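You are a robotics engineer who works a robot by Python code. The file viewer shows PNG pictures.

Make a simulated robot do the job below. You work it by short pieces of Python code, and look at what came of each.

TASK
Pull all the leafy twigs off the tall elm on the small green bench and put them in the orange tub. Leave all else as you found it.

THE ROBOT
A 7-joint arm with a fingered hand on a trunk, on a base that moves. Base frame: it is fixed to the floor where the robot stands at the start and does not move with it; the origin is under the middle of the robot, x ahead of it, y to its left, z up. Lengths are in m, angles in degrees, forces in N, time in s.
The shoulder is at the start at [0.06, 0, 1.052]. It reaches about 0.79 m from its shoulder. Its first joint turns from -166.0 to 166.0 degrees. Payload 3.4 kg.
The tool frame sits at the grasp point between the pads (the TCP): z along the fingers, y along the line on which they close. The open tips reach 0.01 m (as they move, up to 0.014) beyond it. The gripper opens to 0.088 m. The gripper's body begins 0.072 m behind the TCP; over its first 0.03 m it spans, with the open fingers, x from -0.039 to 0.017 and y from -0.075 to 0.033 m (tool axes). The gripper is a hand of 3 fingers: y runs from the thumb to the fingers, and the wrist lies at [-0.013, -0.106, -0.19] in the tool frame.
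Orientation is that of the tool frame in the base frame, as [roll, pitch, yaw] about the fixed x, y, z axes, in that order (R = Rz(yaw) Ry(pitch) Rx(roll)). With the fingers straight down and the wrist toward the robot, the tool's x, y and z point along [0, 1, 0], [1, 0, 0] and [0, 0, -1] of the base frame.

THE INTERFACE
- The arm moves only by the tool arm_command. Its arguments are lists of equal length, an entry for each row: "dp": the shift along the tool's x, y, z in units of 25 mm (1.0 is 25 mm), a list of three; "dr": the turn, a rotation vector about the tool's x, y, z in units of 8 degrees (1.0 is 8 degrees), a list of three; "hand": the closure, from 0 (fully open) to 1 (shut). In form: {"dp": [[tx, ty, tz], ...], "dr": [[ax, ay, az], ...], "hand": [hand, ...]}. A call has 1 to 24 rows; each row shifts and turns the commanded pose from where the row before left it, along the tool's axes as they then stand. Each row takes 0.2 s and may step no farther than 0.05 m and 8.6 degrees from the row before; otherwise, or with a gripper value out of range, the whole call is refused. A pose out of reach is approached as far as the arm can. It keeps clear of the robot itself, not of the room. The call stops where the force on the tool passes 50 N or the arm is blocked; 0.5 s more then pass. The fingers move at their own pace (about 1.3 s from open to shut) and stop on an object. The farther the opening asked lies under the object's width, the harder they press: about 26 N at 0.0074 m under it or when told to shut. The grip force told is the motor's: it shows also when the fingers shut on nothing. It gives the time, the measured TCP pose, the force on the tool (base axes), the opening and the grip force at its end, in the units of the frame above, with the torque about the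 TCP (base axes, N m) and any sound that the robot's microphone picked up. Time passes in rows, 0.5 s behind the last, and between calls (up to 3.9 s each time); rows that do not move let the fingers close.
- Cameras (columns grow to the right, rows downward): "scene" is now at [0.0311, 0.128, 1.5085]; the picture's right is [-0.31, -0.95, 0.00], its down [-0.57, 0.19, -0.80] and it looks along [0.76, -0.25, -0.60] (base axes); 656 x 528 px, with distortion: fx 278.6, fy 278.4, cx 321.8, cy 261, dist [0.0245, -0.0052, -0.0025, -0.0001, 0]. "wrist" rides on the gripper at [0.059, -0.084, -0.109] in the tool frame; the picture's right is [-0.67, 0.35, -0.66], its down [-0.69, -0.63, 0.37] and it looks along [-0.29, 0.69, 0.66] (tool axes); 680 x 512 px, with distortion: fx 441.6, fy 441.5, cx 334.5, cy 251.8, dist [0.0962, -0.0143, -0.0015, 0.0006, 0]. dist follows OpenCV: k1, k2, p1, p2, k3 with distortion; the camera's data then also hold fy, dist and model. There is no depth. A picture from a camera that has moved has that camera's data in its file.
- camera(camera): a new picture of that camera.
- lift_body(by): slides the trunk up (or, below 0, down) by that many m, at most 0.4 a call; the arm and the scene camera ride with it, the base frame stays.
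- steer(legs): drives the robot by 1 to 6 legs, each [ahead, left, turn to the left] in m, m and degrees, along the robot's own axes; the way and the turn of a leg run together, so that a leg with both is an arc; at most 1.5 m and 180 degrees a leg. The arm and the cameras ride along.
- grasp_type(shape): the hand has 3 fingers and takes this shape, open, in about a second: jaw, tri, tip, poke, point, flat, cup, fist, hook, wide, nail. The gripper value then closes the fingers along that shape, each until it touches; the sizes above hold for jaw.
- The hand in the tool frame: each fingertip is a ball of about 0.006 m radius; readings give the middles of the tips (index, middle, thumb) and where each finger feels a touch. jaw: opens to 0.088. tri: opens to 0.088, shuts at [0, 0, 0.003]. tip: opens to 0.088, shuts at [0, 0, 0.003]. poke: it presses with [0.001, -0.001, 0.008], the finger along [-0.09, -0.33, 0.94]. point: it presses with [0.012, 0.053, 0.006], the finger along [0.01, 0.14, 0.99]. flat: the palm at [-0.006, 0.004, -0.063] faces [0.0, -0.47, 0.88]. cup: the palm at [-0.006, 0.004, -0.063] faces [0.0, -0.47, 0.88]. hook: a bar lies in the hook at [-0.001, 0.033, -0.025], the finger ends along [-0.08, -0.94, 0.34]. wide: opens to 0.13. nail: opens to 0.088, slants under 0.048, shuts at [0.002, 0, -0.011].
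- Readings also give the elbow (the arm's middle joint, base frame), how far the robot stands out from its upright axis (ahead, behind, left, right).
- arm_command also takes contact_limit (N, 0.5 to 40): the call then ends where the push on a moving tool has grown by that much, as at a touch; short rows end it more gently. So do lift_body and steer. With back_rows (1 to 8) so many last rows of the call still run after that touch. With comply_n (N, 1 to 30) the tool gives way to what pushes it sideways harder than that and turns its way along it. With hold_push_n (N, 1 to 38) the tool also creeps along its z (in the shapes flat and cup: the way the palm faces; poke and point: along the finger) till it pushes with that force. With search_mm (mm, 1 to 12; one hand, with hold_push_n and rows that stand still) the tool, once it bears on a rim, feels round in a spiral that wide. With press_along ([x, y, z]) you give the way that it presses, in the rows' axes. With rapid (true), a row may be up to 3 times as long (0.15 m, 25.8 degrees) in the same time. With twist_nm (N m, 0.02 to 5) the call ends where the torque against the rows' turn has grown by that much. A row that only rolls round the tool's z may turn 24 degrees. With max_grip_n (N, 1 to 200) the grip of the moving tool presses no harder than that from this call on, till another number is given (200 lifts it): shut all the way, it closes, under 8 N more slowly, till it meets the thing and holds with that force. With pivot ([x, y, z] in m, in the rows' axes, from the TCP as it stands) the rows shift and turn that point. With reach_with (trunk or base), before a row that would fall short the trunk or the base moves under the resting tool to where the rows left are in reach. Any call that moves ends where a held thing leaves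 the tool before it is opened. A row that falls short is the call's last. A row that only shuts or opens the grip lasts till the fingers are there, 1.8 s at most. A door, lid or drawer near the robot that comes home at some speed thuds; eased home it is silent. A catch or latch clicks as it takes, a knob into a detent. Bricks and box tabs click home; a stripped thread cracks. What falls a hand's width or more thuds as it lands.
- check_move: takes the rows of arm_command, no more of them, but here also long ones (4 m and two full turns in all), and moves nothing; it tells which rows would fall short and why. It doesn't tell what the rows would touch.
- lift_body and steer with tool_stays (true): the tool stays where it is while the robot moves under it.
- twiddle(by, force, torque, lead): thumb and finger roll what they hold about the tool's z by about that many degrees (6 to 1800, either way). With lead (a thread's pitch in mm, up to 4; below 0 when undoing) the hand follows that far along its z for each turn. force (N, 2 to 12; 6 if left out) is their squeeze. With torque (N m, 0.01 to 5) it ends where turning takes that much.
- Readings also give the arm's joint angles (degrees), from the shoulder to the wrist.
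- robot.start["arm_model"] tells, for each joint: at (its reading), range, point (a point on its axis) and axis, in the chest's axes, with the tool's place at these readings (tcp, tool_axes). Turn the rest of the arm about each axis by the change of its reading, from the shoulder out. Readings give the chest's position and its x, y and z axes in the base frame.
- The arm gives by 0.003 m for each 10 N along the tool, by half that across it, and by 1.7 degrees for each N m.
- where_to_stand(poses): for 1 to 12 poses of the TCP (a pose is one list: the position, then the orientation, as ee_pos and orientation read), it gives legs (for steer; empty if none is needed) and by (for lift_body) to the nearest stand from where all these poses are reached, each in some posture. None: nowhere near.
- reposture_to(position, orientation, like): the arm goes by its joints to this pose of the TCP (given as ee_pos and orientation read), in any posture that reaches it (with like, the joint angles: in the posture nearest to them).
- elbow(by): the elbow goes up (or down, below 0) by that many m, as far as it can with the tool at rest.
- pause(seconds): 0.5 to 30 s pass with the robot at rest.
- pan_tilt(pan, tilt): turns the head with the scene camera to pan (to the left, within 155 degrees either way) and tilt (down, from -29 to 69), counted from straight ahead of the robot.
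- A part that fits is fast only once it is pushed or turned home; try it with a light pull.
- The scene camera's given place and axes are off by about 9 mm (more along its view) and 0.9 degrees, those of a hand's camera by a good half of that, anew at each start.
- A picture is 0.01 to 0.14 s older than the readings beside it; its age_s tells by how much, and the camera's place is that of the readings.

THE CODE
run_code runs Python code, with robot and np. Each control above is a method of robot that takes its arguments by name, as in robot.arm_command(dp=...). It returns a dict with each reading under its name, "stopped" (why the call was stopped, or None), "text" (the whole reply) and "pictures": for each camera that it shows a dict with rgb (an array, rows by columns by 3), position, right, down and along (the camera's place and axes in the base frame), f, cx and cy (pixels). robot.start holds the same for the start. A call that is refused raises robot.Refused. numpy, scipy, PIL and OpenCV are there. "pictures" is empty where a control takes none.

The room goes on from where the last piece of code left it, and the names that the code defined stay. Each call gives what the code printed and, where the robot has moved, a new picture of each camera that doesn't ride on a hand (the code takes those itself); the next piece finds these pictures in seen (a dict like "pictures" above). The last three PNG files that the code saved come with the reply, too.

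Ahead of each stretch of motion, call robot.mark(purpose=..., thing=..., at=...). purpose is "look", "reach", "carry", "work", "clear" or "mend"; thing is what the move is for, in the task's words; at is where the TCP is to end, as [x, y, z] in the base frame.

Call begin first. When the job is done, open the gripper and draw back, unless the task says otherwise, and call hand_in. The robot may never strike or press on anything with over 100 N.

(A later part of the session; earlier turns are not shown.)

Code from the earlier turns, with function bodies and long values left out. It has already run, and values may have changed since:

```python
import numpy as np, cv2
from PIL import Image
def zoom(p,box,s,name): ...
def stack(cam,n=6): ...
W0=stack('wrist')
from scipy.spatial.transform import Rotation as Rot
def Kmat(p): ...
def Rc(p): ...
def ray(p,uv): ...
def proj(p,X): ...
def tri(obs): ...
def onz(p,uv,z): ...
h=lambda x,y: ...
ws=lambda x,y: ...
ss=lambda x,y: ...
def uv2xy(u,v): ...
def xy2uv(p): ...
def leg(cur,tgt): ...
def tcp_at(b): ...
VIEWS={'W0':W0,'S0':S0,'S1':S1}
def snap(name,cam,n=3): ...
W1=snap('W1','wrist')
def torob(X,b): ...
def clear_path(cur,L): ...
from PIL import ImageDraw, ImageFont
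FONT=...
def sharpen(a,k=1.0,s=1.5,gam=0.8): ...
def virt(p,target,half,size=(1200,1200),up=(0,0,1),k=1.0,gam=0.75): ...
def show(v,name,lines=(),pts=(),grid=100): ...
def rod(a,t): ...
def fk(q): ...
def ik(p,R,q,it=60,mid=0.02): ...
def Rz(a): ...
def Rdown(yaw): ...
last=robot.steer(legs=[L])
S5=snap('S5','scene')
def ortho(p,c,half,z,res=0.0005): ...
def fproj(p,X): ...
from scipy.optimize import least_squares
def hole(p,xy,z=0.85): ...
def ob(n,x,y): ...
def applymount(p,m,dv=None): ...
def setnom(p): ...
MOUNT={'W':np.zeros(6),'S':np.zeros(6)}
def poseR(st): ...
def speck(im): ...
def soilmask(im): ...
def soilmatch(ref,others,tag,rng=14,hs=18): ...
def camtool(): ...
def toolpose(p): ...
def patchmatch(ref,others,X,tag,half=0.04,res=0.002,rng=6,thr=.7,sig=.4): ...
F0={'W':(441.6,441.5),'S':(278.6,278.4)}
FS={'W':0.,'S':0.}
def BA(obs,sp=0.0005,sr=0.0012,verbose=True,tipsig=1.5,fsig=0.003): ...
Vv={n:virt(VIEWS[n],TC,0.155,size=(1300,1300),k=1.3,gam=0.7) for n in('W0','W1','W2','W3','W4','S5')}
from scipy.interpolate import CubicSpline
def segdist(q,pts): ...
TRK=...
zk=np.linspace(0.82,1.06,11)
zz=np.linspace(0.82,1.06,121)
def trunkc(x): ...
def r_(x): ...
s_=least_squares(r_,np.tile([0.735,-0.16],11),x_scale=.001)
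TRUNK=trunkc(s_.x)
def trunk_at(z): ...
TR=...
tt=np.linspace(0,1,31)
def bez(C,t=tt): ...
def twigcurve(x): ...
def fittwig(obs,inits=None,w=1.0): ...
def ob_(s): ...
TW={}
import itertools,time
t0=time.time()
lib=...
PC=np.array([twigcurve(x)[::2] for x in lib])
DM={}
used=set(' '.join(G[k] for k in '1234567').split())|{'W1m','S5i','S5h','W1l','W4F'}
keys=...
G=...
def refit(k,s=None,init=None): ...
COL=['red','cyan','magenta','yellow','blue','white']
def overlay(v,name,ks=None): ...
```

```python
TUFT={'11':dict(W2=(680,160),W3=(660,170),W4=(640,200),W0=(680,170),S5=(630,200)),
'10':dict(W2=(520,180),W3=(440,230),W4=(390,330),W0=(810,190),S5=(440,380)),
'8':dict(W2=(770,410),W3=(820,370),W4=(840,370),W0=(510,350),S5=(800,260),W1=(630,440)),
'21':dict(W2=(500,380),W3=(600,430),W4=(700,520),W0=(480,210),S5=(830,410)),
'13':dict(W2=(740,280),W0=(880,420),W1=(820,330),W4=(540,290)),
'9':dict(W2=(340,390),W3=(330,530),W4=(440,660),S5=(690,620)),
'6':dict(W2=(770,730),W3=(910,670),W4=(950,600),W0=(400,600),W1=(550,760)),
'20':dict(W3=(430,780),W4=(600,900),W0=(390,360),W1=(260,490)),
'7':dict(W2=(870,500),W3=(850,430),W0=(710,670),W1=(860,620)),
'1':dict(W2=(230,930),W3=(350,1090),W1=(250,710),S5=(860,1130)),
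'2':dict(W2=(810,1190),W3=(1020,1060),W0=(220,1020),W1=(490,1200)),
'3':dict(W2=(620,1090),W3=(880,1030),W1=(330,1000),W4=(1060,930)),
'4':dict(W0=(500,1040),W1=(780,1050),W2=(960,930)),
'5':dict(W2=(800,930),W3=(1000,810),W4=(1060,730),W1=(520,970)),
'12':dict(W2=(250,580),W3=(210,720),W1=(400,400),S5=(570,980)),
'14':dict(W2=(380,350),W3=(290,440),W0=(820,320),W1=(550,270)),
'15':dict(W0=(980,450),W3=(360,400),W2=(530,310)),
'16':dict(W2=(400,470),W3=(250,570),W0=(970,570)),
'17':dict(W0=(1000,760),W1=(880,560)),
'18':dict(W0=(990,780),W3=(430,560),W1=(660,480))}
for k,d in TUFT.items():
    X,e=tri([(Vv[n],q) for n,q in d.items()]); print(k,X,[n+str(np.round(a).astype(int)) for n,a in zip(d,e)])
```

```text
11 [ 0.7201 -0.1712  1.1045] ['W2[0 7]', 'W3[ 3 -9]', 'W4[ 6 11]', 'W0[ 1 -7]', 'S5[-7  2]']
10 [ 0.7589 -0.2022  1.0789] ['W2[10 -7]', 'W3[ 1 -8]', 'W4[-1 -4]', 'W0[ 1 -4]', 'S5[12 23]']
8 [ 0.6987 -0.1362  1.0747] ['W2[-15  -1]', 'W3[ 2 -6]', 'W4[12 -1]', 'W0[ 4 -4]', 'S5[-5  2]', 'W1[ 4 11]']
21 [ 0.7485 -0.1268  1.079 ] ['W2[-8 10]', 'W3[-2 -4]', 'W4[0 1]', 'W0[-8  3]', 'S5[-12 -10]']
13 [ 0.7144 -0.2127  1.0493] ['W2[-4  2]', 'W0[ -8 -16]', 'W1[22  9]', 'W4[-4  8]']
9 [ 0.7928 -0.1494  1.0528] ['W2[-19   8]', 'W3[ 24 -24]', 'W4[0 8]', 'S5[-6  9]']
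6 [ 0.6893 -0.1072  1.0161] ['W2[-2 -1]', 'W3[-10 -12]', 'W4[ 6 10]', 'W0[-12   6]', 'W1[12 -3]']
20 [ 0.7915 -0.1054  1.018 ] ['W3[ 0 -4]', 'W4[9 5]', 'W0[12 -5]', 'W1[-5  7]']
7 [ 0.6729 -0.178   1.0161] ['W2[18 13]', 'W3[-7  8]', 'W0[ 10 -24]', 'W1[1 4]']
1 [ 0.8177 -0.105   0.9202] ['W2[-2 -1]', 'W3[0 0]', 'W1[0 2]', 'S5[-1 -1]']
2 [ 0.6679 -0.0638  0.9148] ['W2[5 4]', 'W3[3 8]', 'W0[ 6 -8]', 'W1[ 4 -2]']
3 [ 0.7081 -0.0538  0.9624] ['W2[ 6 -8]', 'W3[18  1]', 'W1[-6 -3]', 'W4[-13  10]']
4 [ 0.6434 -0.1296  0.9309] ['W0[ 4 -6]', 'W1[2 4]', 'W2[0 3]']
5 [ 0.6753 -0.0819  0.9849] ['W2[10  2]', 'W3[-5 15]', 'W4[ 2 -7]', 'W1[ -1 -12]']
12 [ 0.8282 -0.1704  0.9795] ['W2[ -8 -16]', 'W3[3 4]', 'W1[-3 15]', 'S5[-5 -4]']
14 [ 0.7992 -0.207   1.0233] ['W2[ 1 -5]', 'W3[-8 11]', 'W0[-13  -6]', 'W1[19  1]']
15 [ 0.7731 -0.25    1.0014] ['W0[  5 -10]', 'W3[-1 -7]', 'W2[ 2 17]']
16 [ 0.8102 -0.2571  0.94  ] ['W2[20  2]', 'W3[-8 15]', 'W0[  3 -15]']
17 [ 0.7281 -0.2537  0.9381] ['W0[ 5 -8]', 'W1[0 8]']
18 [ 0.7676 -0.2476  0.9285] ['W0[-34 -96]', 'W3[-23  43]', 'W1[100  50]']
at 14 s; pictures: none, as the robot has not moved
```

```python
def curve(x,t=tt):
    # root xyz, tuft xyz, arch, side, cubic up, cubic side
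    P0=x[:3];P3=x[3:6];d=P3-P0;Lh=np.linalg.norm(d);d=d/Lh; sd=np.cross([0,0,1],d); sd/=np.linalg.norm(sd); up=np.cross(d,sd); ar,sb,c1,c2=x[6:]
    return bez(np.array([P0,P0+d*Lh/3+up*(ar+c1)+sd*(sb+c2),P0+d*Lh*2/3+up*(ar-c1)+sd*(sb-c2),P3]),t)
OB={k:ob_(G[k]) for k in G if k!='19'}
OB['20']=ob_('W4P W0g W1b'); OB['12']=ob_('W2b W4O W1c W0p'); OB['17']=ob_('W0l W1h'); OB['21']=[]
TUFT['18']=dict(W0=(1000,770),W3=(430,560)); TUFT['17']=dict(W0=(1000,760),W1=(880,560),W2=(680,520))
TU={k:[(Vv[n],np.array(q,float),12.) for n,q in d.items()] for k,d in TUFT.items()}
T={}
def fit2(k,x0=None,pr=True,loose=1.):
    Xt=tri([(v,q) for v,q,s in TU[k]])[0]
    def r(x):
        P=curve(x); Lh=np.linalg.norm(x[3:6]-x[:3]); off=x[:2]-trunk_at(x[2])[:2]
        return np.concatenate([segdist(fproj(v,P),q)[0]/sg for v,q,sg in OB[k]]+[(fproj(v,x[3:6])[0]-q)/sg for v,q,sg in TU[k]]+[off/.002/loose,np.array([(x[6]-.1*Lh)/.008,x[7]/.005,x[8]/.005,x[9]/.003])/loose,[(x[5]-x[2]-.037)/.015]])
    ini=[np.r_[trunk_at(Xt[2]-dz),Xt,.008,0,0,0] for dz in(.025,.04,.055)] if x0 is None else [x0]
    s_=min([least_squares(r,x,x_scale=.002,loss='soft_l1',f_scale=2,max_nfev=50) for x in ini],key=lambda s:s.cost); x=s_.x; T[k]=x; d=x[3:6]-x[:3]
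    if pr: print(k.rjust(2),'cost %.1f'%s_.cost,x[:3],x[3:6],'L %.3f az %.0f el %.0f'%(np.linalg.norm(d),np.degrees(np.arctan2(d[1],d[0]))%360,np.degrees(np.arcsin(d[2]/np.linalg.norm(d)))),np.round(x[6:]*1e3),[round(float(np.abs(segdist(fproj(v,curve(x)),q)[0]).mean())) for v,q,sg in OB[k]])
    return s_
for k in TUFT: fit2(k)
def overlay(v,name,ks=None): return show(v,name,[(k,curve(T[k]),COL[i%6]) for i,k in enumerate(T) if ks is None or k in ks]+[('',TRUNK,'black')])
for n in('W4','W1'): overlay(Vv[n],n+'.png')
def topview(name='top.png',extra=()):
    im=Image.new('RGB',(1500,750),'white'); d=ImageDraw.Draw(im)
    f1=lambda P:[(375+(a[0]-.74)*2600,375-(a[1]+.16)*2600) for a in P]; f2=lambda P:[(1125+(a[1]+.16)*2400,730-(a[2]-.82)*2400) for a in P]
    for f in(f1,f2):
        d.line(f(TRUNK),fill='brown',width=8)
        for i,k in enumerate(T):
            q=f(curve(T[k])); c=['red','green','magenta','orange','blue','black'][i%6]; d.line(q,fill=c,width=3); d.text(q[-1],f'{k}({T[k][5]:.2f})' if f is f1 else k,fill=c,font=FONT)
    im.save(name)
topview()
```

```text
11 cost 31.4 [ 0.7399 -0.1562  1.0482] [ 0.7206 -0.172   1.1037] L 0.061 az 219 el 66 [ 0.  6. 15.  3.] [5, 7, 5, 2, 6]
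10 cost 14.2 [ 0.7358 -0.1545  1.0401] [ 0.7584 -0.2019  1.0786] L 0.065 az 295 el 36 [-13.   3.   3.  -0.] [1, 2, 2, 2, 6]
 8 cost 9.1 [ 0.7381 -0.1506  1.0318] [ 0.6992 -0.136   1.0747] L 0.060 az 159 el 46 [-3. -1.  4.  3.] [2, 4, 3, 3]
21 cost 1.7 [ 0.7398 -0.1528  1.042 ] [ 0.7484 -0.1269  1.079 ] L 0.046 az 72 el 54 [5. 0. 0. 0.] []
13 cost 11.4 [ 0.7374 -0.1497  1.009 ] [ 0.7142 -0.2139  1.0478] L 0.078 az 250 el 30 [-1. 10.  8.  4.] [2, 1, 2, 5]
 9 cost 12.5 [ 0.7384 -0.1502  1.0087] [ 0.7919 -0.1506  1.0509] L 0.068 az 360 el 38 [ 5. -8. 12. -3.] [0, 3, 2, 1]
 6 cost 10.7 [ 0.7396 -0.1571  0.9792] [ 0.6892 -0.1083  1.0158] L 0.079 az 136 el 28 [ 4. -1. 11.  1.] [2, 2, 1, 2, 1]
20 cost 5.5 [ 0.7434 -0.1594  0.9703] [ 0.7918 -0.1063  1.0161] L 0.085 az 48 el 33 [11.  1.  3. -2.] [2, 3, 1]
 7 cost 8.3 [ 0.7391 -0.1514  0.986 ] [ 0.6731 -0.1783  1.0149] L 0.077 az 202 el 22 [ 6. -1. -1. -3.] [2, 2, 1, 1]
 1 cost 6.2 [ 0.7367 -0.1569  0.8908] [ 0.8176 -0.1049  0.9196] L 0.100 az 33 el 17 [ 7. -1. -1. -1.] [1, 1, 4, 2]
 2 cost 4.7 [ 0.7324 -0.1501  0.8828] [ 0.6689 -0.0642  0.9118] L 0.111 az 127 el 15 [9. 0. 5. 2.] [3, 1, 2, 1]
 3 cost 15.5 [ 0.7432 -0.1717  0.9222] [ 0.7075 -0.0549  0.9601] L 0.128 az 107 el 17 [12.  0.  9. -2.] [5, 2, 3, 2, 1]
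 4 cost 10.8 [ 0.7378 -0.1613  0.8988] [ 0.6439 -0.1295  0.9301] L 0.104 az 161 el 18 [ 8. -7.  4.  1.] [3, 2, 5, 0, 2]
 5 cost 6.5 [ 0.7433 -0.1722  0.9451] [ 0.6754 -0.0826  0.9819] L 0.118 az 127 el 18 [ 9. -8.  7.  1.] [3, 1, 1, 1]
12 cost 14.1 [ 0.7433 -0.1748  0.94  ] [ 0.8278 -0.1698  0.9791] L 0.093 az 3 el 25 [13. -0.  9. -3.] [5, 2, 1, 1]
14 cost 17.3 [ 0.7409 -0.1555  0.9804] [ 0.7995 -0.2087  1.0217] L 0.089 az 318 el 28 [-1. -8. -0.  1.] [4, 6, 2, 1, 2, 3]
15 cost 6.0 [ 0.7433 -0.1637  0.9639] [ 0.773  -0.2517  0.9989] L 0.099 az 289 el 21 [ 1. -3.  1.  2.] [2, 2, 2, 1, 5]
16 cost 10.0 [ 0.7372 -0.1641  0.9013] [ 0.8081 -0.2582  0.9397] L 0.124 az 307 el 18 [12. -3. -1. -4.] [1, 2, 3, 3, 4]
17 cost 6.0 [ 0.7412 -0.1709  0.9185] [ 0.7326 -0.2556  0.9348] L 0.087 az 264 el 11 [10. -3.  3. -1.] [3, 3]
18 cost 8.7 [ 0.7342 -0.1392  0.867 ] [ 0.7524 -0.2633  0.913 ] L 0.134 az 278 el 20 [14.  9.  1. -0.] [1, 2, 3]
at 14 s; pictures: W4.png, W1.png, top.png
```

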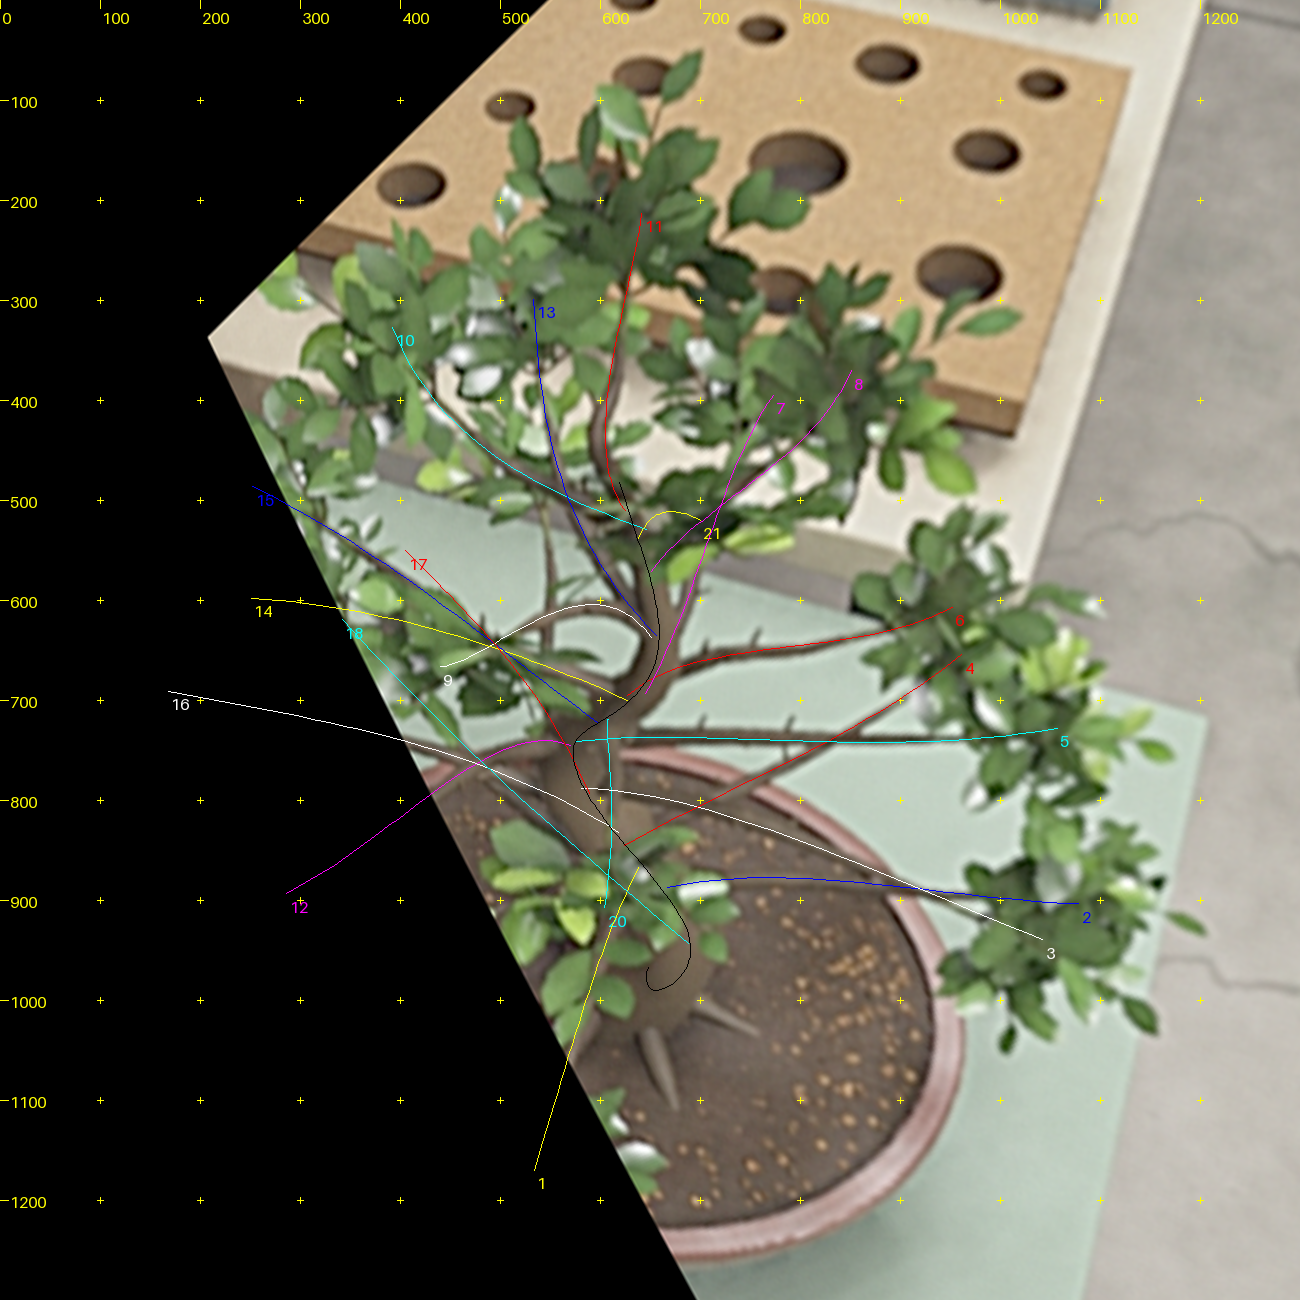

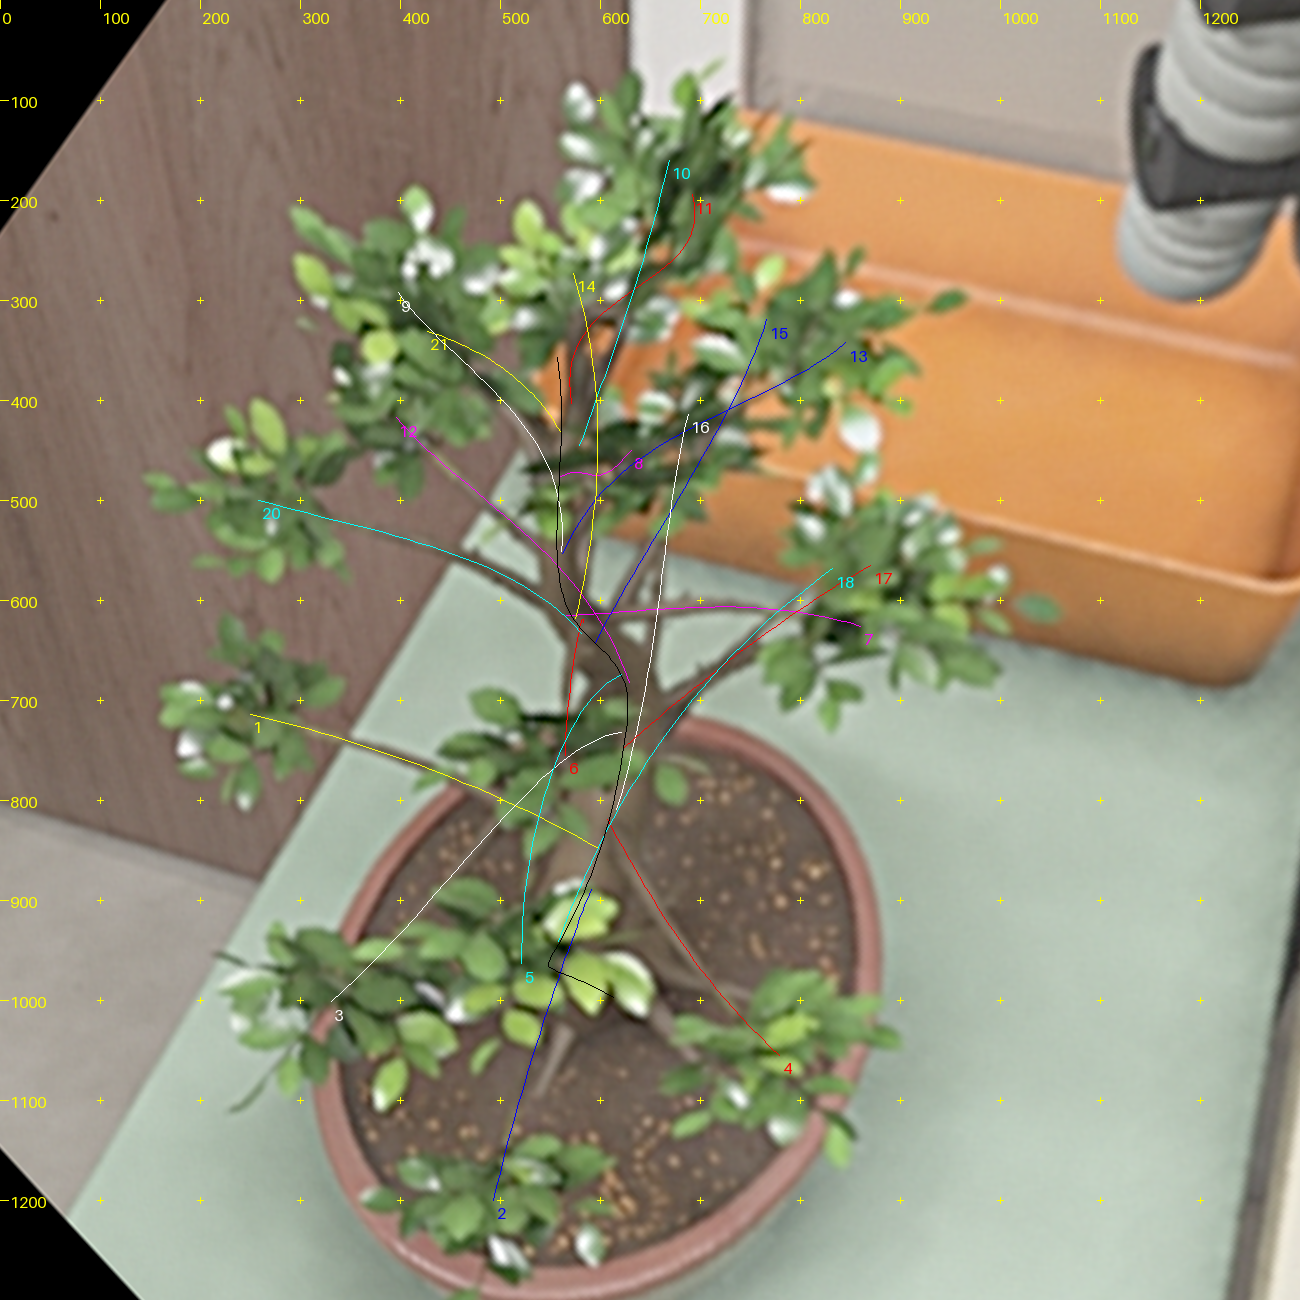

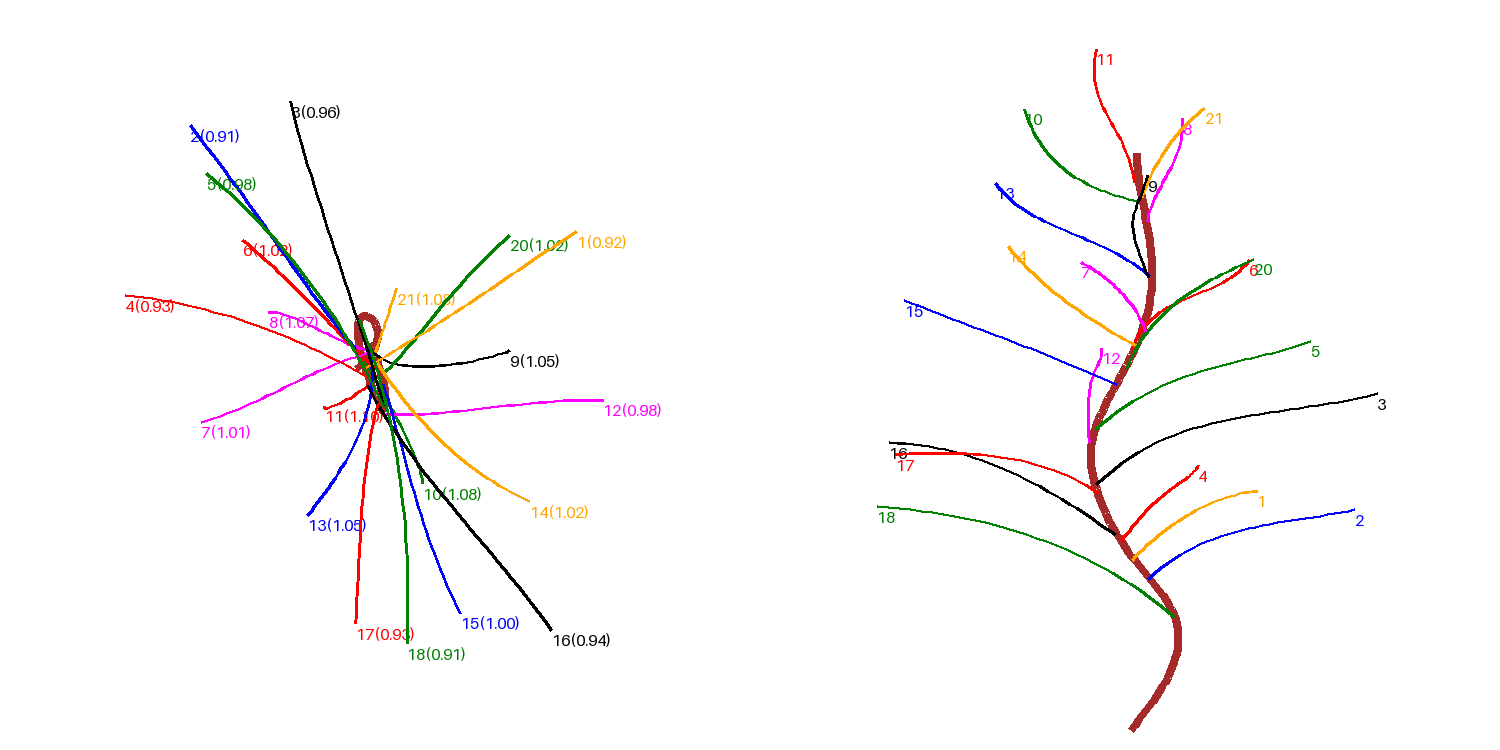

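```python
print('tub near top',tri([(W0,h(690,658)),(W1,h(676,583))]))
for uv in[(177,310),(250,294),(262,384),(165,407)]:
    X=onz(S5,uv,0.822); print(X,xy2uv(X))
zoom(S5,(150,280,280,420),8,'z.png')
def handmodel(w):
    hh=w/2+.006; S=[]
    def chain(pts):
        for (a,ra),(b_,rb) in zip(pts[:-1],pts[1:]):
            n=max(2,int(np.linalg.norm(np.array(a)-b_)/.006))
            for s_ in np.linspace(0,1,n,endpoint=False): S.append([*(np.array(a)*(1-s_)+np.array(b_)*s_),ra*(1-s_)+rb*s_])
        S.append([*pts[-1][0],pts[-1][1]])
    for xs in((.005,.008,.011,.012),(-.009,-.011,-.013,-.014)):
        chain([((xs[0],hh,.003),.006),((xs[1],hh*.85+.009,-.012),.0075),((xs[2],.5*hh+.022,-.033),.0085),((xs[3],.022,-.07),.011)])
    chain([((0,-hh,.003),.006),((0,-hh*.85-.009,-.015),.008),((0,-.5*hh-.024,-.042),.010),((0,-.04,-.075),.017)])
    for y in(.008,-.02,-.05): S.append([-.011,y,-.097,.028])
    S+=[[-.013,-.07,-.135,.04],[-.013,-.106,-.19,.055],[.064,-.097,-.122,.032],[.03,-.085,-.125,.025]]
    return np.array(S)
REM=list(T.keys())
def obstacles(k,rem):
    hard=[np.c_[TRUNK[::2],np.interp(TRUNK[::2,2],[.82,.85,.9,.96,1.02,1.06],[.022,.017,.013,.010,.006,.004])]]; soft=[]
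    for j in rem:
        if j!=k: hard.append(np.c_[curve(T[j],np.linspace(0,1.15,24)),np.full(24,.002)])
        soft.append([*T[j][3:6],.024])
    return np.vstack(hard),np.array(soft).reshape(-1,4)
def clearance(S,p,R,O,back=(0,)):
    if len(O)==0: return 1.
    return min((np.linalg.norm((S[:,:3]@R.T+p-R[:,2]*d)[:,None]-O[None,:,:3],axis=2)-S[:,3:4]-O[None,:,3]).min() for d in back)
def grasp_pose(k,t,roll,psi,sg):
    P=curve(T[k],[t-.08,t,t+.08]); tg=P[2]-P[0]; tg/=np.linalg.norm(tg)
    z=np.array([0,0,-1.]); z-=tg*(z@tg); z/=np.linalg.norm(z); z=rod(tg,np.radians(roll))@z
    sd=np.cross(z,tg); Rm=rod(sd,np.radians(psi)); x=Rm@tg; z=Rm@z   # psi>0: hand leans outward
    if (z@tg)*psi>0: Rm=Rm.T@Rm.T; x=Rm@x; z=Rm@z
    x=x*sg; R=np.c_[x,np.cross(z,x),z]; return P[1]-R@np.array([-.001,0,.002]),R
def chestT(st): return np.array(st['chest position']),np.array(st['chest axes']).T
def ikw(p,R,q=None,st=None,**kw):
    st=st or last; c,A=chestT(st); return ik(A.T@(p-c),A.T@R,np.radians(st['joint angles']) if q is None else q,**kw)
HEAD=-149.2
def relyaw(R): return (np.degrees(np.arctan2(R[1,1],R[0,1]))-HEAD+180)%360-180
def plan(k,rem,w=0.026,n=3,ts=(.45,.55,.65,.72),rolls=range(-45,46,15),psis=(0,10,20,30,40),yr=(-100,100)):
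    H,Sf=obstacles(k,rem); S=handmodel(w); out=[]
    for t in ts:
        for roll in rolls:
            for psi in psis:
                for sg in(1,-1):
                    p,R=grasp_pose(k,t,roll,psi,sg); ry=relyaw(R)
                    if not yr[0]<ry<yr[1]: continue
                    ch=clearance(S,p,R,H,(-.003,.02,.04,.06)); cs=clearance(S,p,R,Sf,(0,.025,.05))
                    tilt=np.degrees(np.arccos(-R[2,2]))
                    c=-min(ch,.014)*1000-min(cs,.002)*400+(psi/20)**2+(tilt/25)**2+(ry/80)**2+((t-.55)/.2)**2
                    out.append((c,t,roll,psi,sg,ch,cs,ry,tilt))
    out.sort(); res=[]
    for o in out[:30]:
        p,R=grasp_pose(k,*o[1:5]); q,e=ikw(p,R)
        if e<1e-3 and q[3]>.4: res.append(o+(np.degrees(q).round(),))
        if len(res)>=n: break
    return res
def pp(k,res):
    for o in res: print(k.rjust(2),'c %.1f t %.2f roll %d psi %d sg %d hard %.3f soft %.3f yaw %.0f tilt %.0f'%o[:9],o[9])
for k in('20','6','7','14','15','9','13','12','3','10','8'): pp(k,plan(k,REM,n=2))
```

```text
tub near top (array([ 0.6914, -0.4528,  0.8209]), [array([-0.6,  0.1]), array([ 0.4, -0.3])])
[ 0.7815 -0.6308  0.822 ] [0.0135 0.6054]
[ 0.6775 -0.4366  0.822 ] [0.0109 0.3851]
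[ 0.9524 -0.2972  0.822 ] [0.3191 0.3884]
[ 1.0436 -0.4983  0.822 ] [0.3071 0.6089]
20 c -5.1 t 0.72 roll 30 psi 40 sg -1 hard 0.017 soft -0.005 yaw -61 tilt 31 [ 83. -67.  76. 144.  62.  13.  18.]
20 c -4.2 t 0.72 roll 30 psi 30 sg -1 hard 0.012 soft -0.008 yaw -61 tilt 28 [ 87. -75.  77. 137.  46.  25.  32.]
 6 c -5.3 t 0.65 roll -15 psi 40 sg -1 hard 0.014 soft -0.008 yaw 10 tilt 27 [ 47.  28.  24.  84.  21.  63. -35.]
 6 c -4.9 t 0.65 roll -30 psi 40 sg -1 hard 0.014 soft -0.007 yaw 5 tilt 35 [ 43.  35.  28.  72.   4.  74. -15.]
 7 c -3.9 t 0.72 roll 15 psi 40 sg 1 hard 0.016 soft -0.007 yaw -92 tilt 27 [ 19.  57.  43.  39. -58. 114.  83.]
 7 c -3.2 t 0.72 roll 30 psi 40 sg 1 hard 0.019 soft -0.007 yaw -87 tilt 35 [ 22.  55.  37.  39. -40. 108.  74.]
14 c 8.5 t 0.72 roll -30 psi 40 sg 1 hard 0.003 soft -0.013 yaw 9 tilt 27 [  34.  -14.   24.  144.  137.   20. -147.]
14 c 11.6 t 0.72 roll 15 psi 40 sg 1 hard -0.001 soft -0.012 yaw 31 tilt 17 [ 46.   5.  41. 110.   6.  42. -45.]
15 c -5.0 t 0.72 roll 45 psi 40 sg 1 hard 0.014 soft -0.003 yaw 8 tilt 43 [ 24.  42.  46.  70. -39.  85.   4.]
15 c -4.4 t 0.72 roll 30 psi 40 sg 1 hard 0.013 soft -0.004 yaw 0 tilt 33 [ 33.  32.  52.  87. -44.  70.  18.]
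 9 c -5.4 t 0.72 roll 30 psi 30 sg 1 hard 0.013 soft -0.007 yaw 85 tilt 27 [ 36.  16.  31.  89.   2.  77. -91.]
 9 c -4.8 t 0.72 roll 15 psi 40 sg 1 hard 0.016 soft -0.008 yaw 77 tilt 18 [  40.    6.   24.  102.   24.   66. -108.]
13 c -3.6 t 0.65 roll -45 psi 40 sg -1 hard 0.014 soft -0.004 yaw 97 tilt 41 [ 21.  38.  34.  62. -23.  92. -82.]
13 c -3.3 t 0.72 roll -45 psi 40 sg -1 hard 0.015 soft -0.005 yaw 93 tilt 40 [ 21.  37.  34.  63. -22.  90. -81.]
12 c -0.1 t 0.72 roll -30 psi 40 sg 1 hard 0.010 soft -0.006 yaw 58 tilt 39 [  34.    5.   -0.  140.   96.   63. -168.]
12 c 0.0 t 0.72 roll 45 psi 40 sg 1 hard 0.012 soft -0.006 yaw 75 tilt 49 [ 44.   3.  50. 120. -19.  43. -73.]
 3 c 3.7 t 0.72 roll 45 psi 10 sg -1 hard 0.001 soft -0.001 yaw -6 tilt 44 [  37.   15.    3.  144.  149.   63. -171.]
 3 c 4.5 t 0.72 roll 45 psi 20 sg -1 hard 0.002 soft -0.003 yaw -6 tilt 45 [  40.   18.   -0.  140.  134.   66. -158.]
10 c -1.1 t 0.65 roll 15 psi 40 sg 1 hard 0.009 soft -0.010 yaw 3 tilt 12 [ 49.   7.  40.  99.   5.  51. -13.]
10 c -0.3 t 0.55 roll 15 psi 40 sg 1 hard 0.008 soft -0.008 yaw 3 tilt 13 [50.  8. 46. 99. -6. 51. -8.]
 8 c -4.6 t 0.72 roll -30 psi 40 sg -1 hard 0.013 soft -0.008 yaw 14 tilt 23 [ 43.  18.  37.  85. -14.  61. -25.]
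 8 c -1.6 t 0.65 roll -30 psi 40 sg -1 hard 0.011 soft -0.010 yaw 13 tilt 23 [ 43.  19.  37.  83. -13.  63. -22.]
at 14 s; pictures: z.png
```

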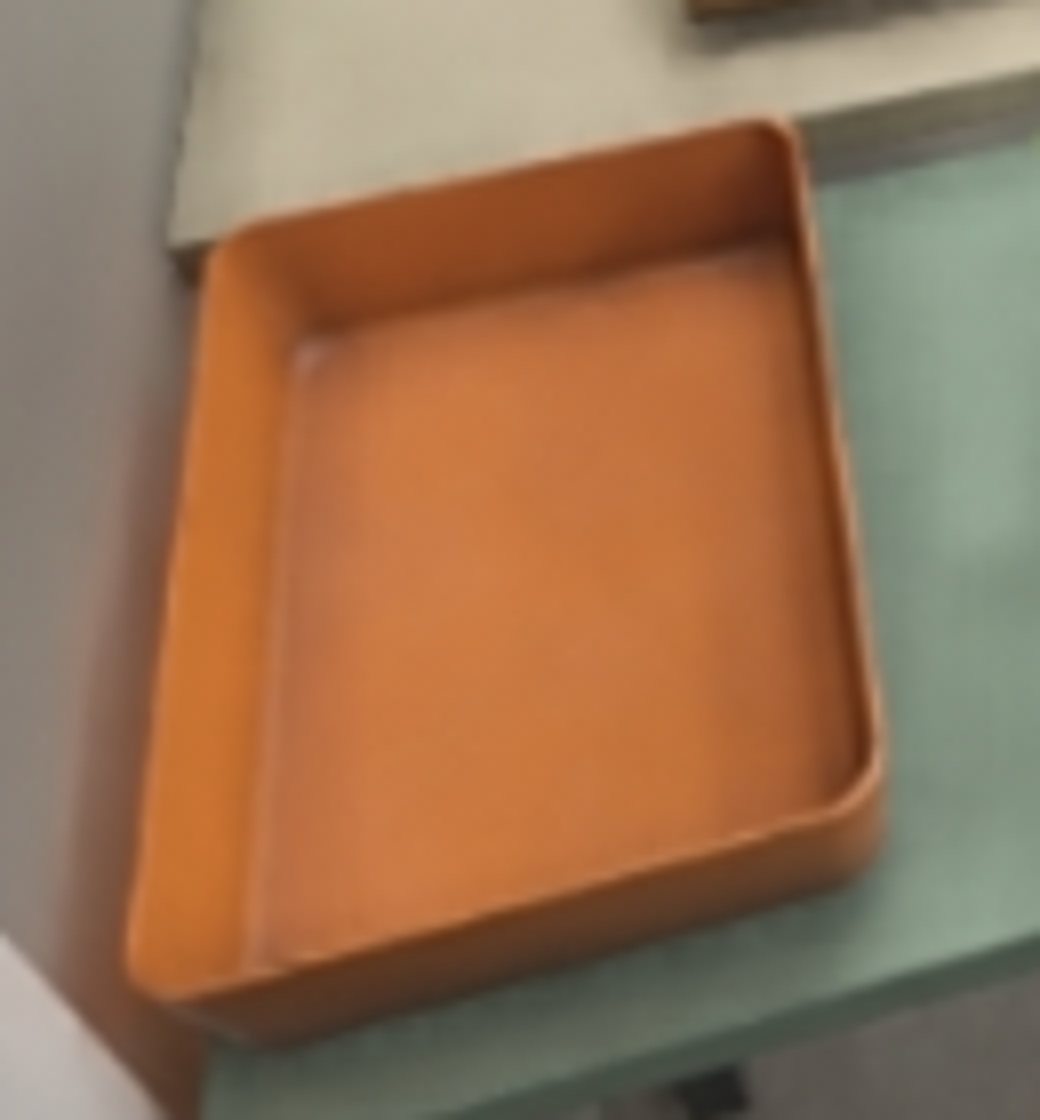

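```python
from scipy.spatial.transform import Slerp, RotationSpline
from scipy.interpolate import PchipInterpolator
HAND=0.0; LOG=[]
def cal(p):
    setnom(p); w='W' if p['cam']=='wrist' else 'S'; p.update(applymount(p,MOUNT[w])); p['f']=F0[w][0]*(1+FS[w]); p['fy']=F0[w][1]*(1+FS[w]); return p
CTS=[]
def pose():
    p=robot.camera(camera='wrist')['pictures']['wrist']; setnom(p); return toolpose(p)
def look(name,cam='wrist',n=2):
    p=cal(snap(name,cam,n)); return p
def rows_from(poses,p0,R0):
    dp=[];dr=[]
    for p,R in poses:
        dp.append((R0.T@(p-p0)/.025).tolist()); dr.append((np.degrees(Rot.from_matrix(R0.T@R).as_rotvec())/8).tolist()); p0,R0=p,R
    return dp,dr
def path(wps,p0,R0,v=.04,w=8.,blend=0.04,ease=(1,1)):
    # wps: list of (p,R or None); rounded polyline, eased at both ends
    P=np.array([p0]+[a[0] for a in wps]); pts=[P[0]]; knots=[0]
    for i in range(1,len(P)-1):
        a,b_,c=P[i-1],P[i],P[i+1]; la,lc=np.linalg.norm(b_-a),np.linalg.norm(c-b_); bl=wps[i-1][2] if len(wps[i-1])>2 else blend
        A=b_+(a-b_)*min(.5,bl/max(la,1e-9)); C=b_+(c-b_)*min(.5,bl/max(lc,1e-9)); pts+=list(np.linspace(pts[-1],A,30)[1:])
        for j,s_ in enumerate(np.linspace(0,1,21)[1:]):
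            pts.append((1-s_)**2*A+2*s_*(1-s_)*b_+s_*s_*C)
            if j==9: knots.append(len(pts)-1)
    pts+=list(np.linspace(pts[-1],P[-1],30)[1:]); knots.append(len(pts)-1); pts=np.array(pts)
    s=np.r_[0,np.cumsum(np.linalg.norm(np.diff(pts,axis=0),axis=1)+1e-7)]
    ks=[0]+[s[knots[i+1]] for i,a in enumerate(wps) if a[1] is not None]; Rs=Rot.from_matrix([R0]+[a[1] for a in wps if a[1] is not None])
    sl=Slerp(ks,Rs); RR=sl(np.clip(s,0,ks[-1])); da=np.degrees((RR[:-1].inv()*RR[1:]).magnitude())
    tau=np.r_[0,np.cumsum(np.maximum(np.diff(s)/v,da/w))]; tot=tau[-1]
    n=max(1,int(np.ceil(tot+ease[0]*.9+ease[1]*1.1)) if tot>.5 else int(np.ceil(tot*3))); 
    wt=np.ones(n)
    for e,idx in((ease[0],range(n)),(ease[1],range(n-1,-1,-1))):
        if e:
            for f_,i in zip((.35,.75),idx): wt[i]=min(wt[i],f_)
    tk=np.cumsum(wt)/wt.sum()*tot; sk=np.interp(tk,tau,s)
    return [(np.array([np.interp(x,s,pts[:,j]) for j in range(3)]),sl(min(x,ks[-1])).as_matrix()) for x in sk]
def brief(r):
    return {k:v for k,v in r.items() if k not in('text','pictures','chest axes','stands out','head pan, tilt','robot x, y, heading','shape','chest position','trunk travel left (down, up)') and not(k=='stopped' and v is None)}
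def run(poses,p0,R0,hand=None,check=True,pr=True,**kw):
    global last,HAND
    dp,dr=rows_from(poses,p0,R0); n=len(dp); hs=[HAND]*n if hand is None else ([hand]*n if np.isscalar(hand) else list(hand))
    for i in range(0,n,24):
        a=dict(dp=dp[i:i+24],dr=dr[i:i+24],hand=[float(x) for x in hs[i:i+24]])
        if check:
            c=robot.check_move(**a)['text']
            if not c.startswith('every row is in reach'): print('CHECK',c); return None
        last=robot.arm_command(**a,**kw); HAND=a['hand'][-1]; LOG.append(last)
        if last['stopped']: break
    if pr: print(brief(last))
    return last
def go(wps,hand=None,v=.04,w=8.,blend=.04,ease=(1,1),**kw):
    p0,R0=pose(); return run(path(wps,p0,R0,v,w,blend,ease),p0,R0,hand,**kw)
def err(p,R):
    a,A=pose(); return np.round(R.T@(a-p)*1e3,1),np.round(np.degrees(Rot.from_matrix(R.T@A).as_rotvec()),1)
H,Sf=obstacles('6',REM)
for t,ro,ps in[(.6,-15,25),(.6,-15,30),(.6,-25,30),(.65,-20,30),(.65,-15,35)]:
    p,R=grasp_pose('6',t,ro,ps,-1); print(t,ro,ps,clearance(handmodel(.026),p,R,H,(-.003,.02,.04,.06)),clearance(handmodel(.026),p,R,Sf,(0,.025,.05)),relyaw(R),np.degrees(np.arccos(-R[2,2])))
GP=(.63,-20,32,-1); pg,Rg=grasp_pose('6',*GP); print(pg)
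robot.mark(purpose='reach',thing='leafy twig',at=pg.tolist())
go([(pg-Rg[:,2]*.15,None),(pg-Rg[:,2]*.09,Rg)],hand=0.70)
print(err(pg-Rg[:,2]*.09,Rg))
W5=look('W5'); v=virt(W5,pg,.10,size=(1300,1300),k=1.2); Vv['W5']=v; overlay(v,'a.png'); zoom(W5,(0,0,680,512),2,'w.png')
```

```text
0.6 -15 25 -0.003939696771514503 -0.016782640055545955 10.04288020904579 16.702098622280957
0.6 -15 30 0.002292247329043635 -0.012122234107569314 10.04288020904579 19.671081260587528
0.6 -25 30 0.0005465718059770811 -0.015184928325042705 6.954942266409631 26.875168562491545
0.65 -20 30 0.004771405907261222 -0.009904162354243646 8.675593926892901 22.599753674165083
0.65 -15 35 0.011691701557112263 -0.007080523910276158 10.244729719364699 22.66600816592124
[ 0.7085 -0.1269  1.0052]
{'t': 16.5, 'ee_pos': [0.67, -0.1291, 1.0881], 'orientation': [-160.3, -13.8, -55.5], 'wrist_force': [-0.8, 0.7, 2.5], 'torque': [0.05, -0.08, 0.05], 'grip_width': 0.0251, 'grasp_force': 0.1, 'fingertips': [[0.0047, 0.0191, 0.0034], [-0.0094, 0.0193, 0.0037], [-0.0015, -0.0202, 0.0032]], 'touch': [None, None, [0.0017, -0.0205, 0.0092]], 'joint angles': [35.3, 35.4, 19.1, 53.4, 8.4, 82.1, -22.5], 'elbow': [0.9704, -0.0052, 1.2446], "joints allow a turn about the tool's z of": [90.0, -30.0]}
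(array([-0.1,  1.4, -1.8]), array([-0. , -0. ,  0.1]))
at 16 s; pictures: scene, a.png, w.png
```

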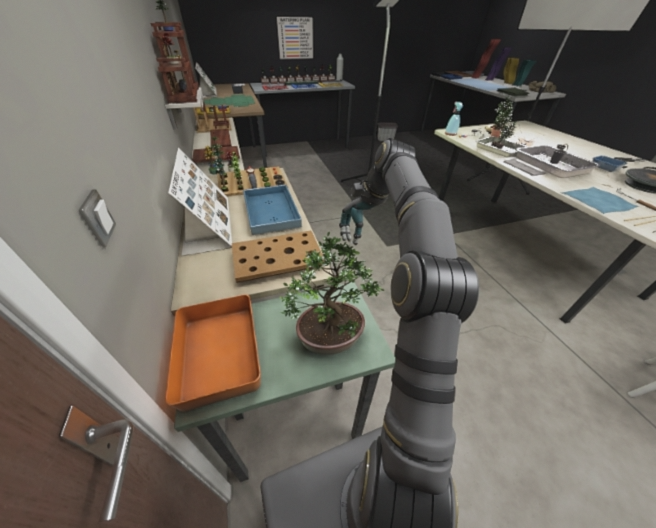

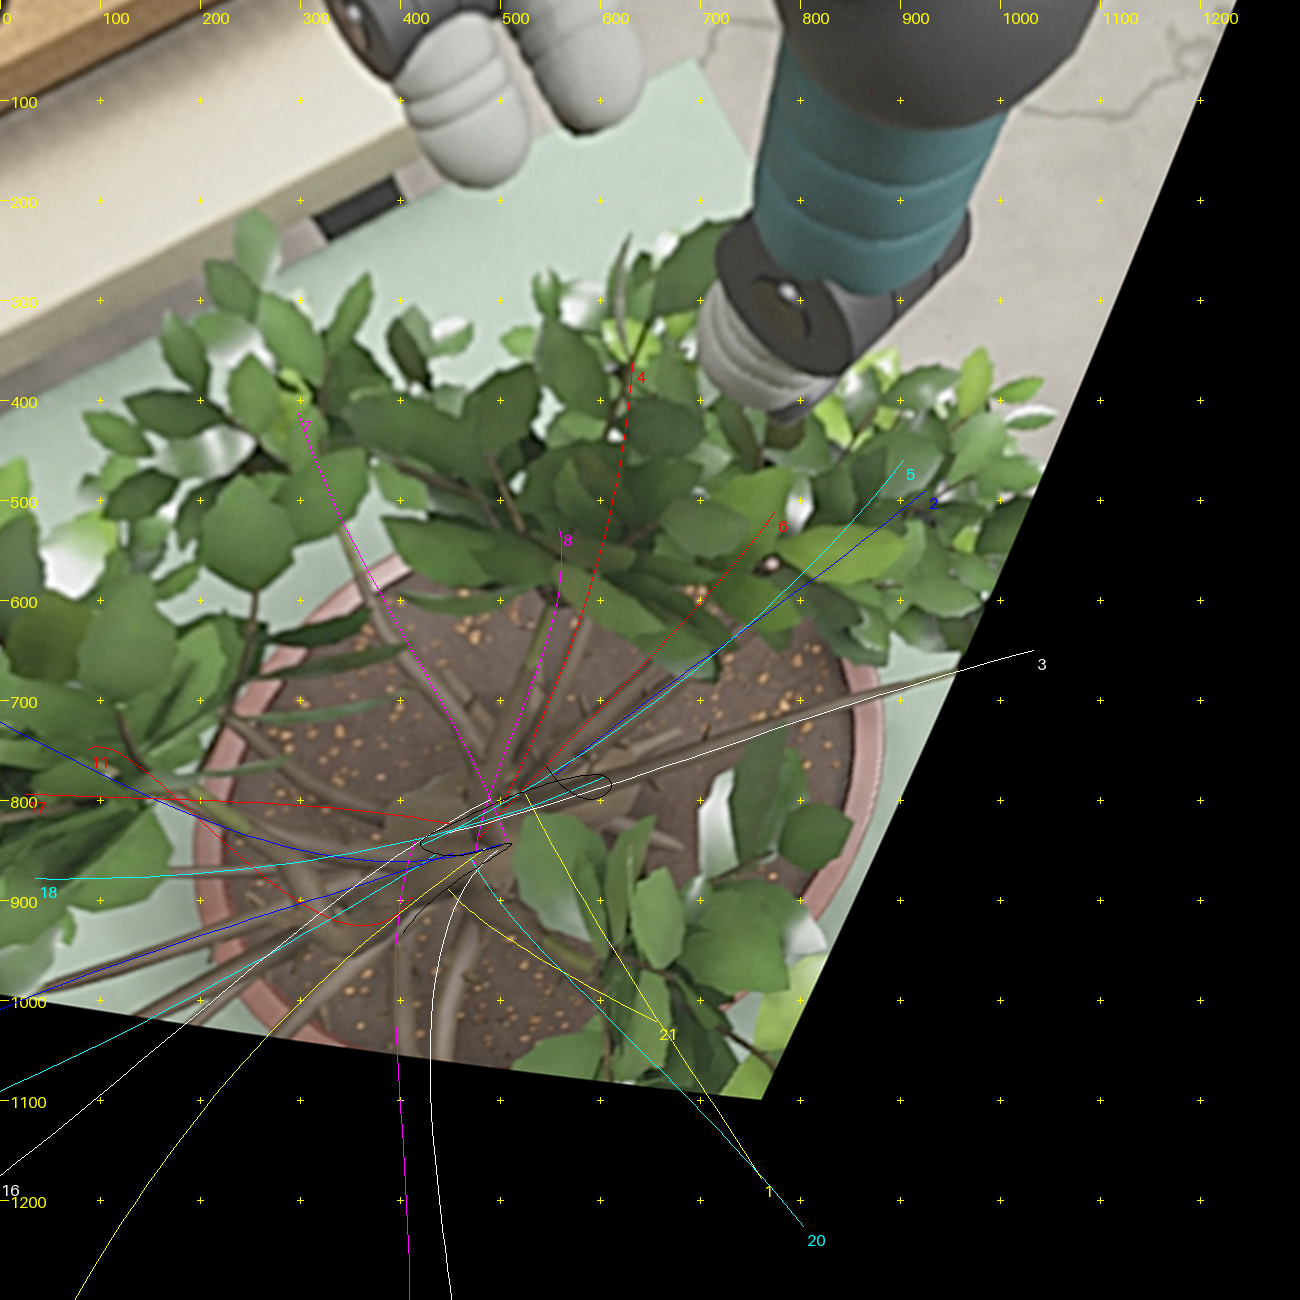

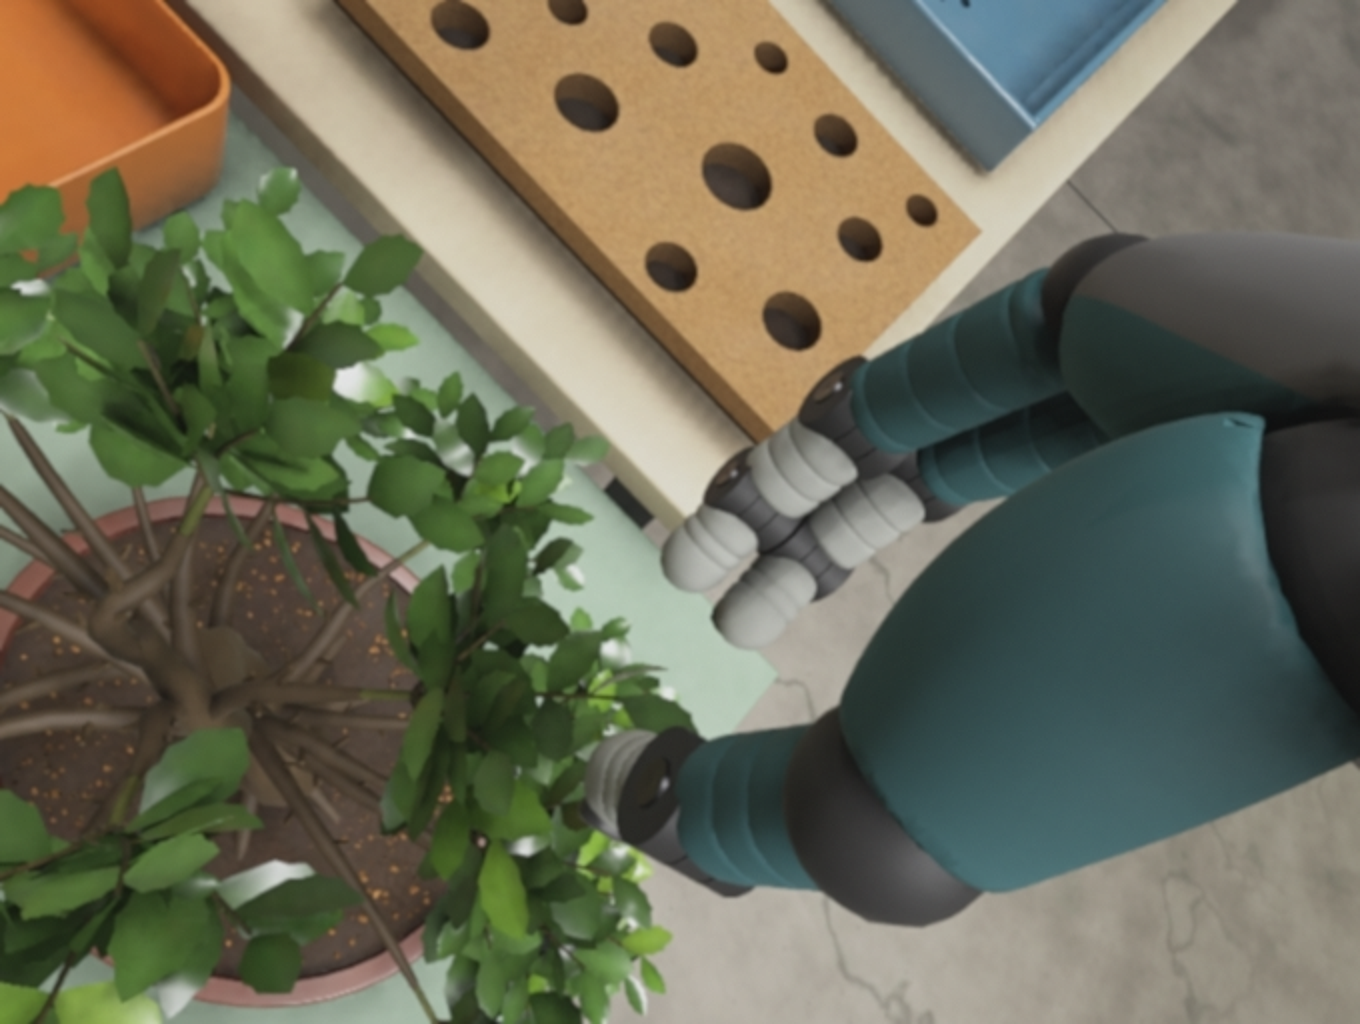

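```python
p,R=pose(); c=p+R@np.array(last['touch'][2]); th=p+R@np.array(last['fingertips'][2]); print(c,(c-th)/np.linalg.norm(c-th),c-T['8'][3:6],np.linalg.norm(c-T['8'][3:6])); print(last['text'])
print(R)
v=virt(W5,T['8'][3:6],.05,size=(1200,1200),k=1.0); show(v,'a.png',[(k,curve(T[k]),'red') for k in('8','11','21')],[('touch',c,'cyan')])
ims=[]
for n in('W0','W1','W2','W3','W4'):
    v=virt(VIEWS[n],T['8'][3:6],.05,size=(500,500),k=1.3); ims.append(np.array(show(v,None,[('8',curve(T['8']),'red')],[('touch',c,'cyan')],grid=0)))
S6=look('S6','scene'); v=virt(S6,T['8'][3:6],.08,size=(500,500),k=.5); ims.append(np.array(show(v,None,[('8',curve(T['8']),'red')],[('touch',c,'cyan')],grid=0)))
Image.fromarray(np.vstack([np.hstack(ims[:3]),np.hstack(ims[3:])])).save('b.png')
```

```text
[ 0.6897 -0.1172  1.0874] [ 0.6482 -0.3445 -0.6791] [-0.0095  0.0188  0.0127] 0.02455823289061335
t: 16.5
ee_pos: [0.67, -0.1291, 1.0881]
orientation: [-160.3, -13.8, -55.5]
wrist_force: [-0.8, 0.7, 2.5]
torque: [0.05, -0.08, 0.05]
grip_width: 0.0251
grasp_force: 0.1
shape: jaw
fingertips: [[0.0047, 0.0191, 0.0034], [-0.0094, 0.0193, 0.0037], [-0.0015, -0.0202, 0.0032]]
touch: [-, -, [0.0017, -0.0205, 0.0092]]
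joint angles: [35.3, 35.4, 19.1, 53.4, 8.4, 82.1, -22.5]
elbow: [0.9704, -0.0052, 1.2446]
joints allow a turn about the tool's z of: [90.0, -30.0]
trunk travel left (down, up): [-0.525, 0.065]
robot x, y, heading: [1.1944, 0.0245, -149.2]
stands out: [0.59, 0.268, 0.27, 0.279]
chest position: [1.1976, 0.0236, 1.0518]
chest axes: [[-0.8587, -0.5124, 0.0002], [0.5124, -0.8587, 0.0], [0.0002, 0.0001, 1.0]]
head pan, tilt: [-20.1, 41.9]
[[ 0.5497 -0.7303  0.4057]
 [-0.8006 -0.5992  0.0062]
 [ 0.2385 -0.3282 -0.914 ]]
at 16 s; pictures: a.png, b.png
```

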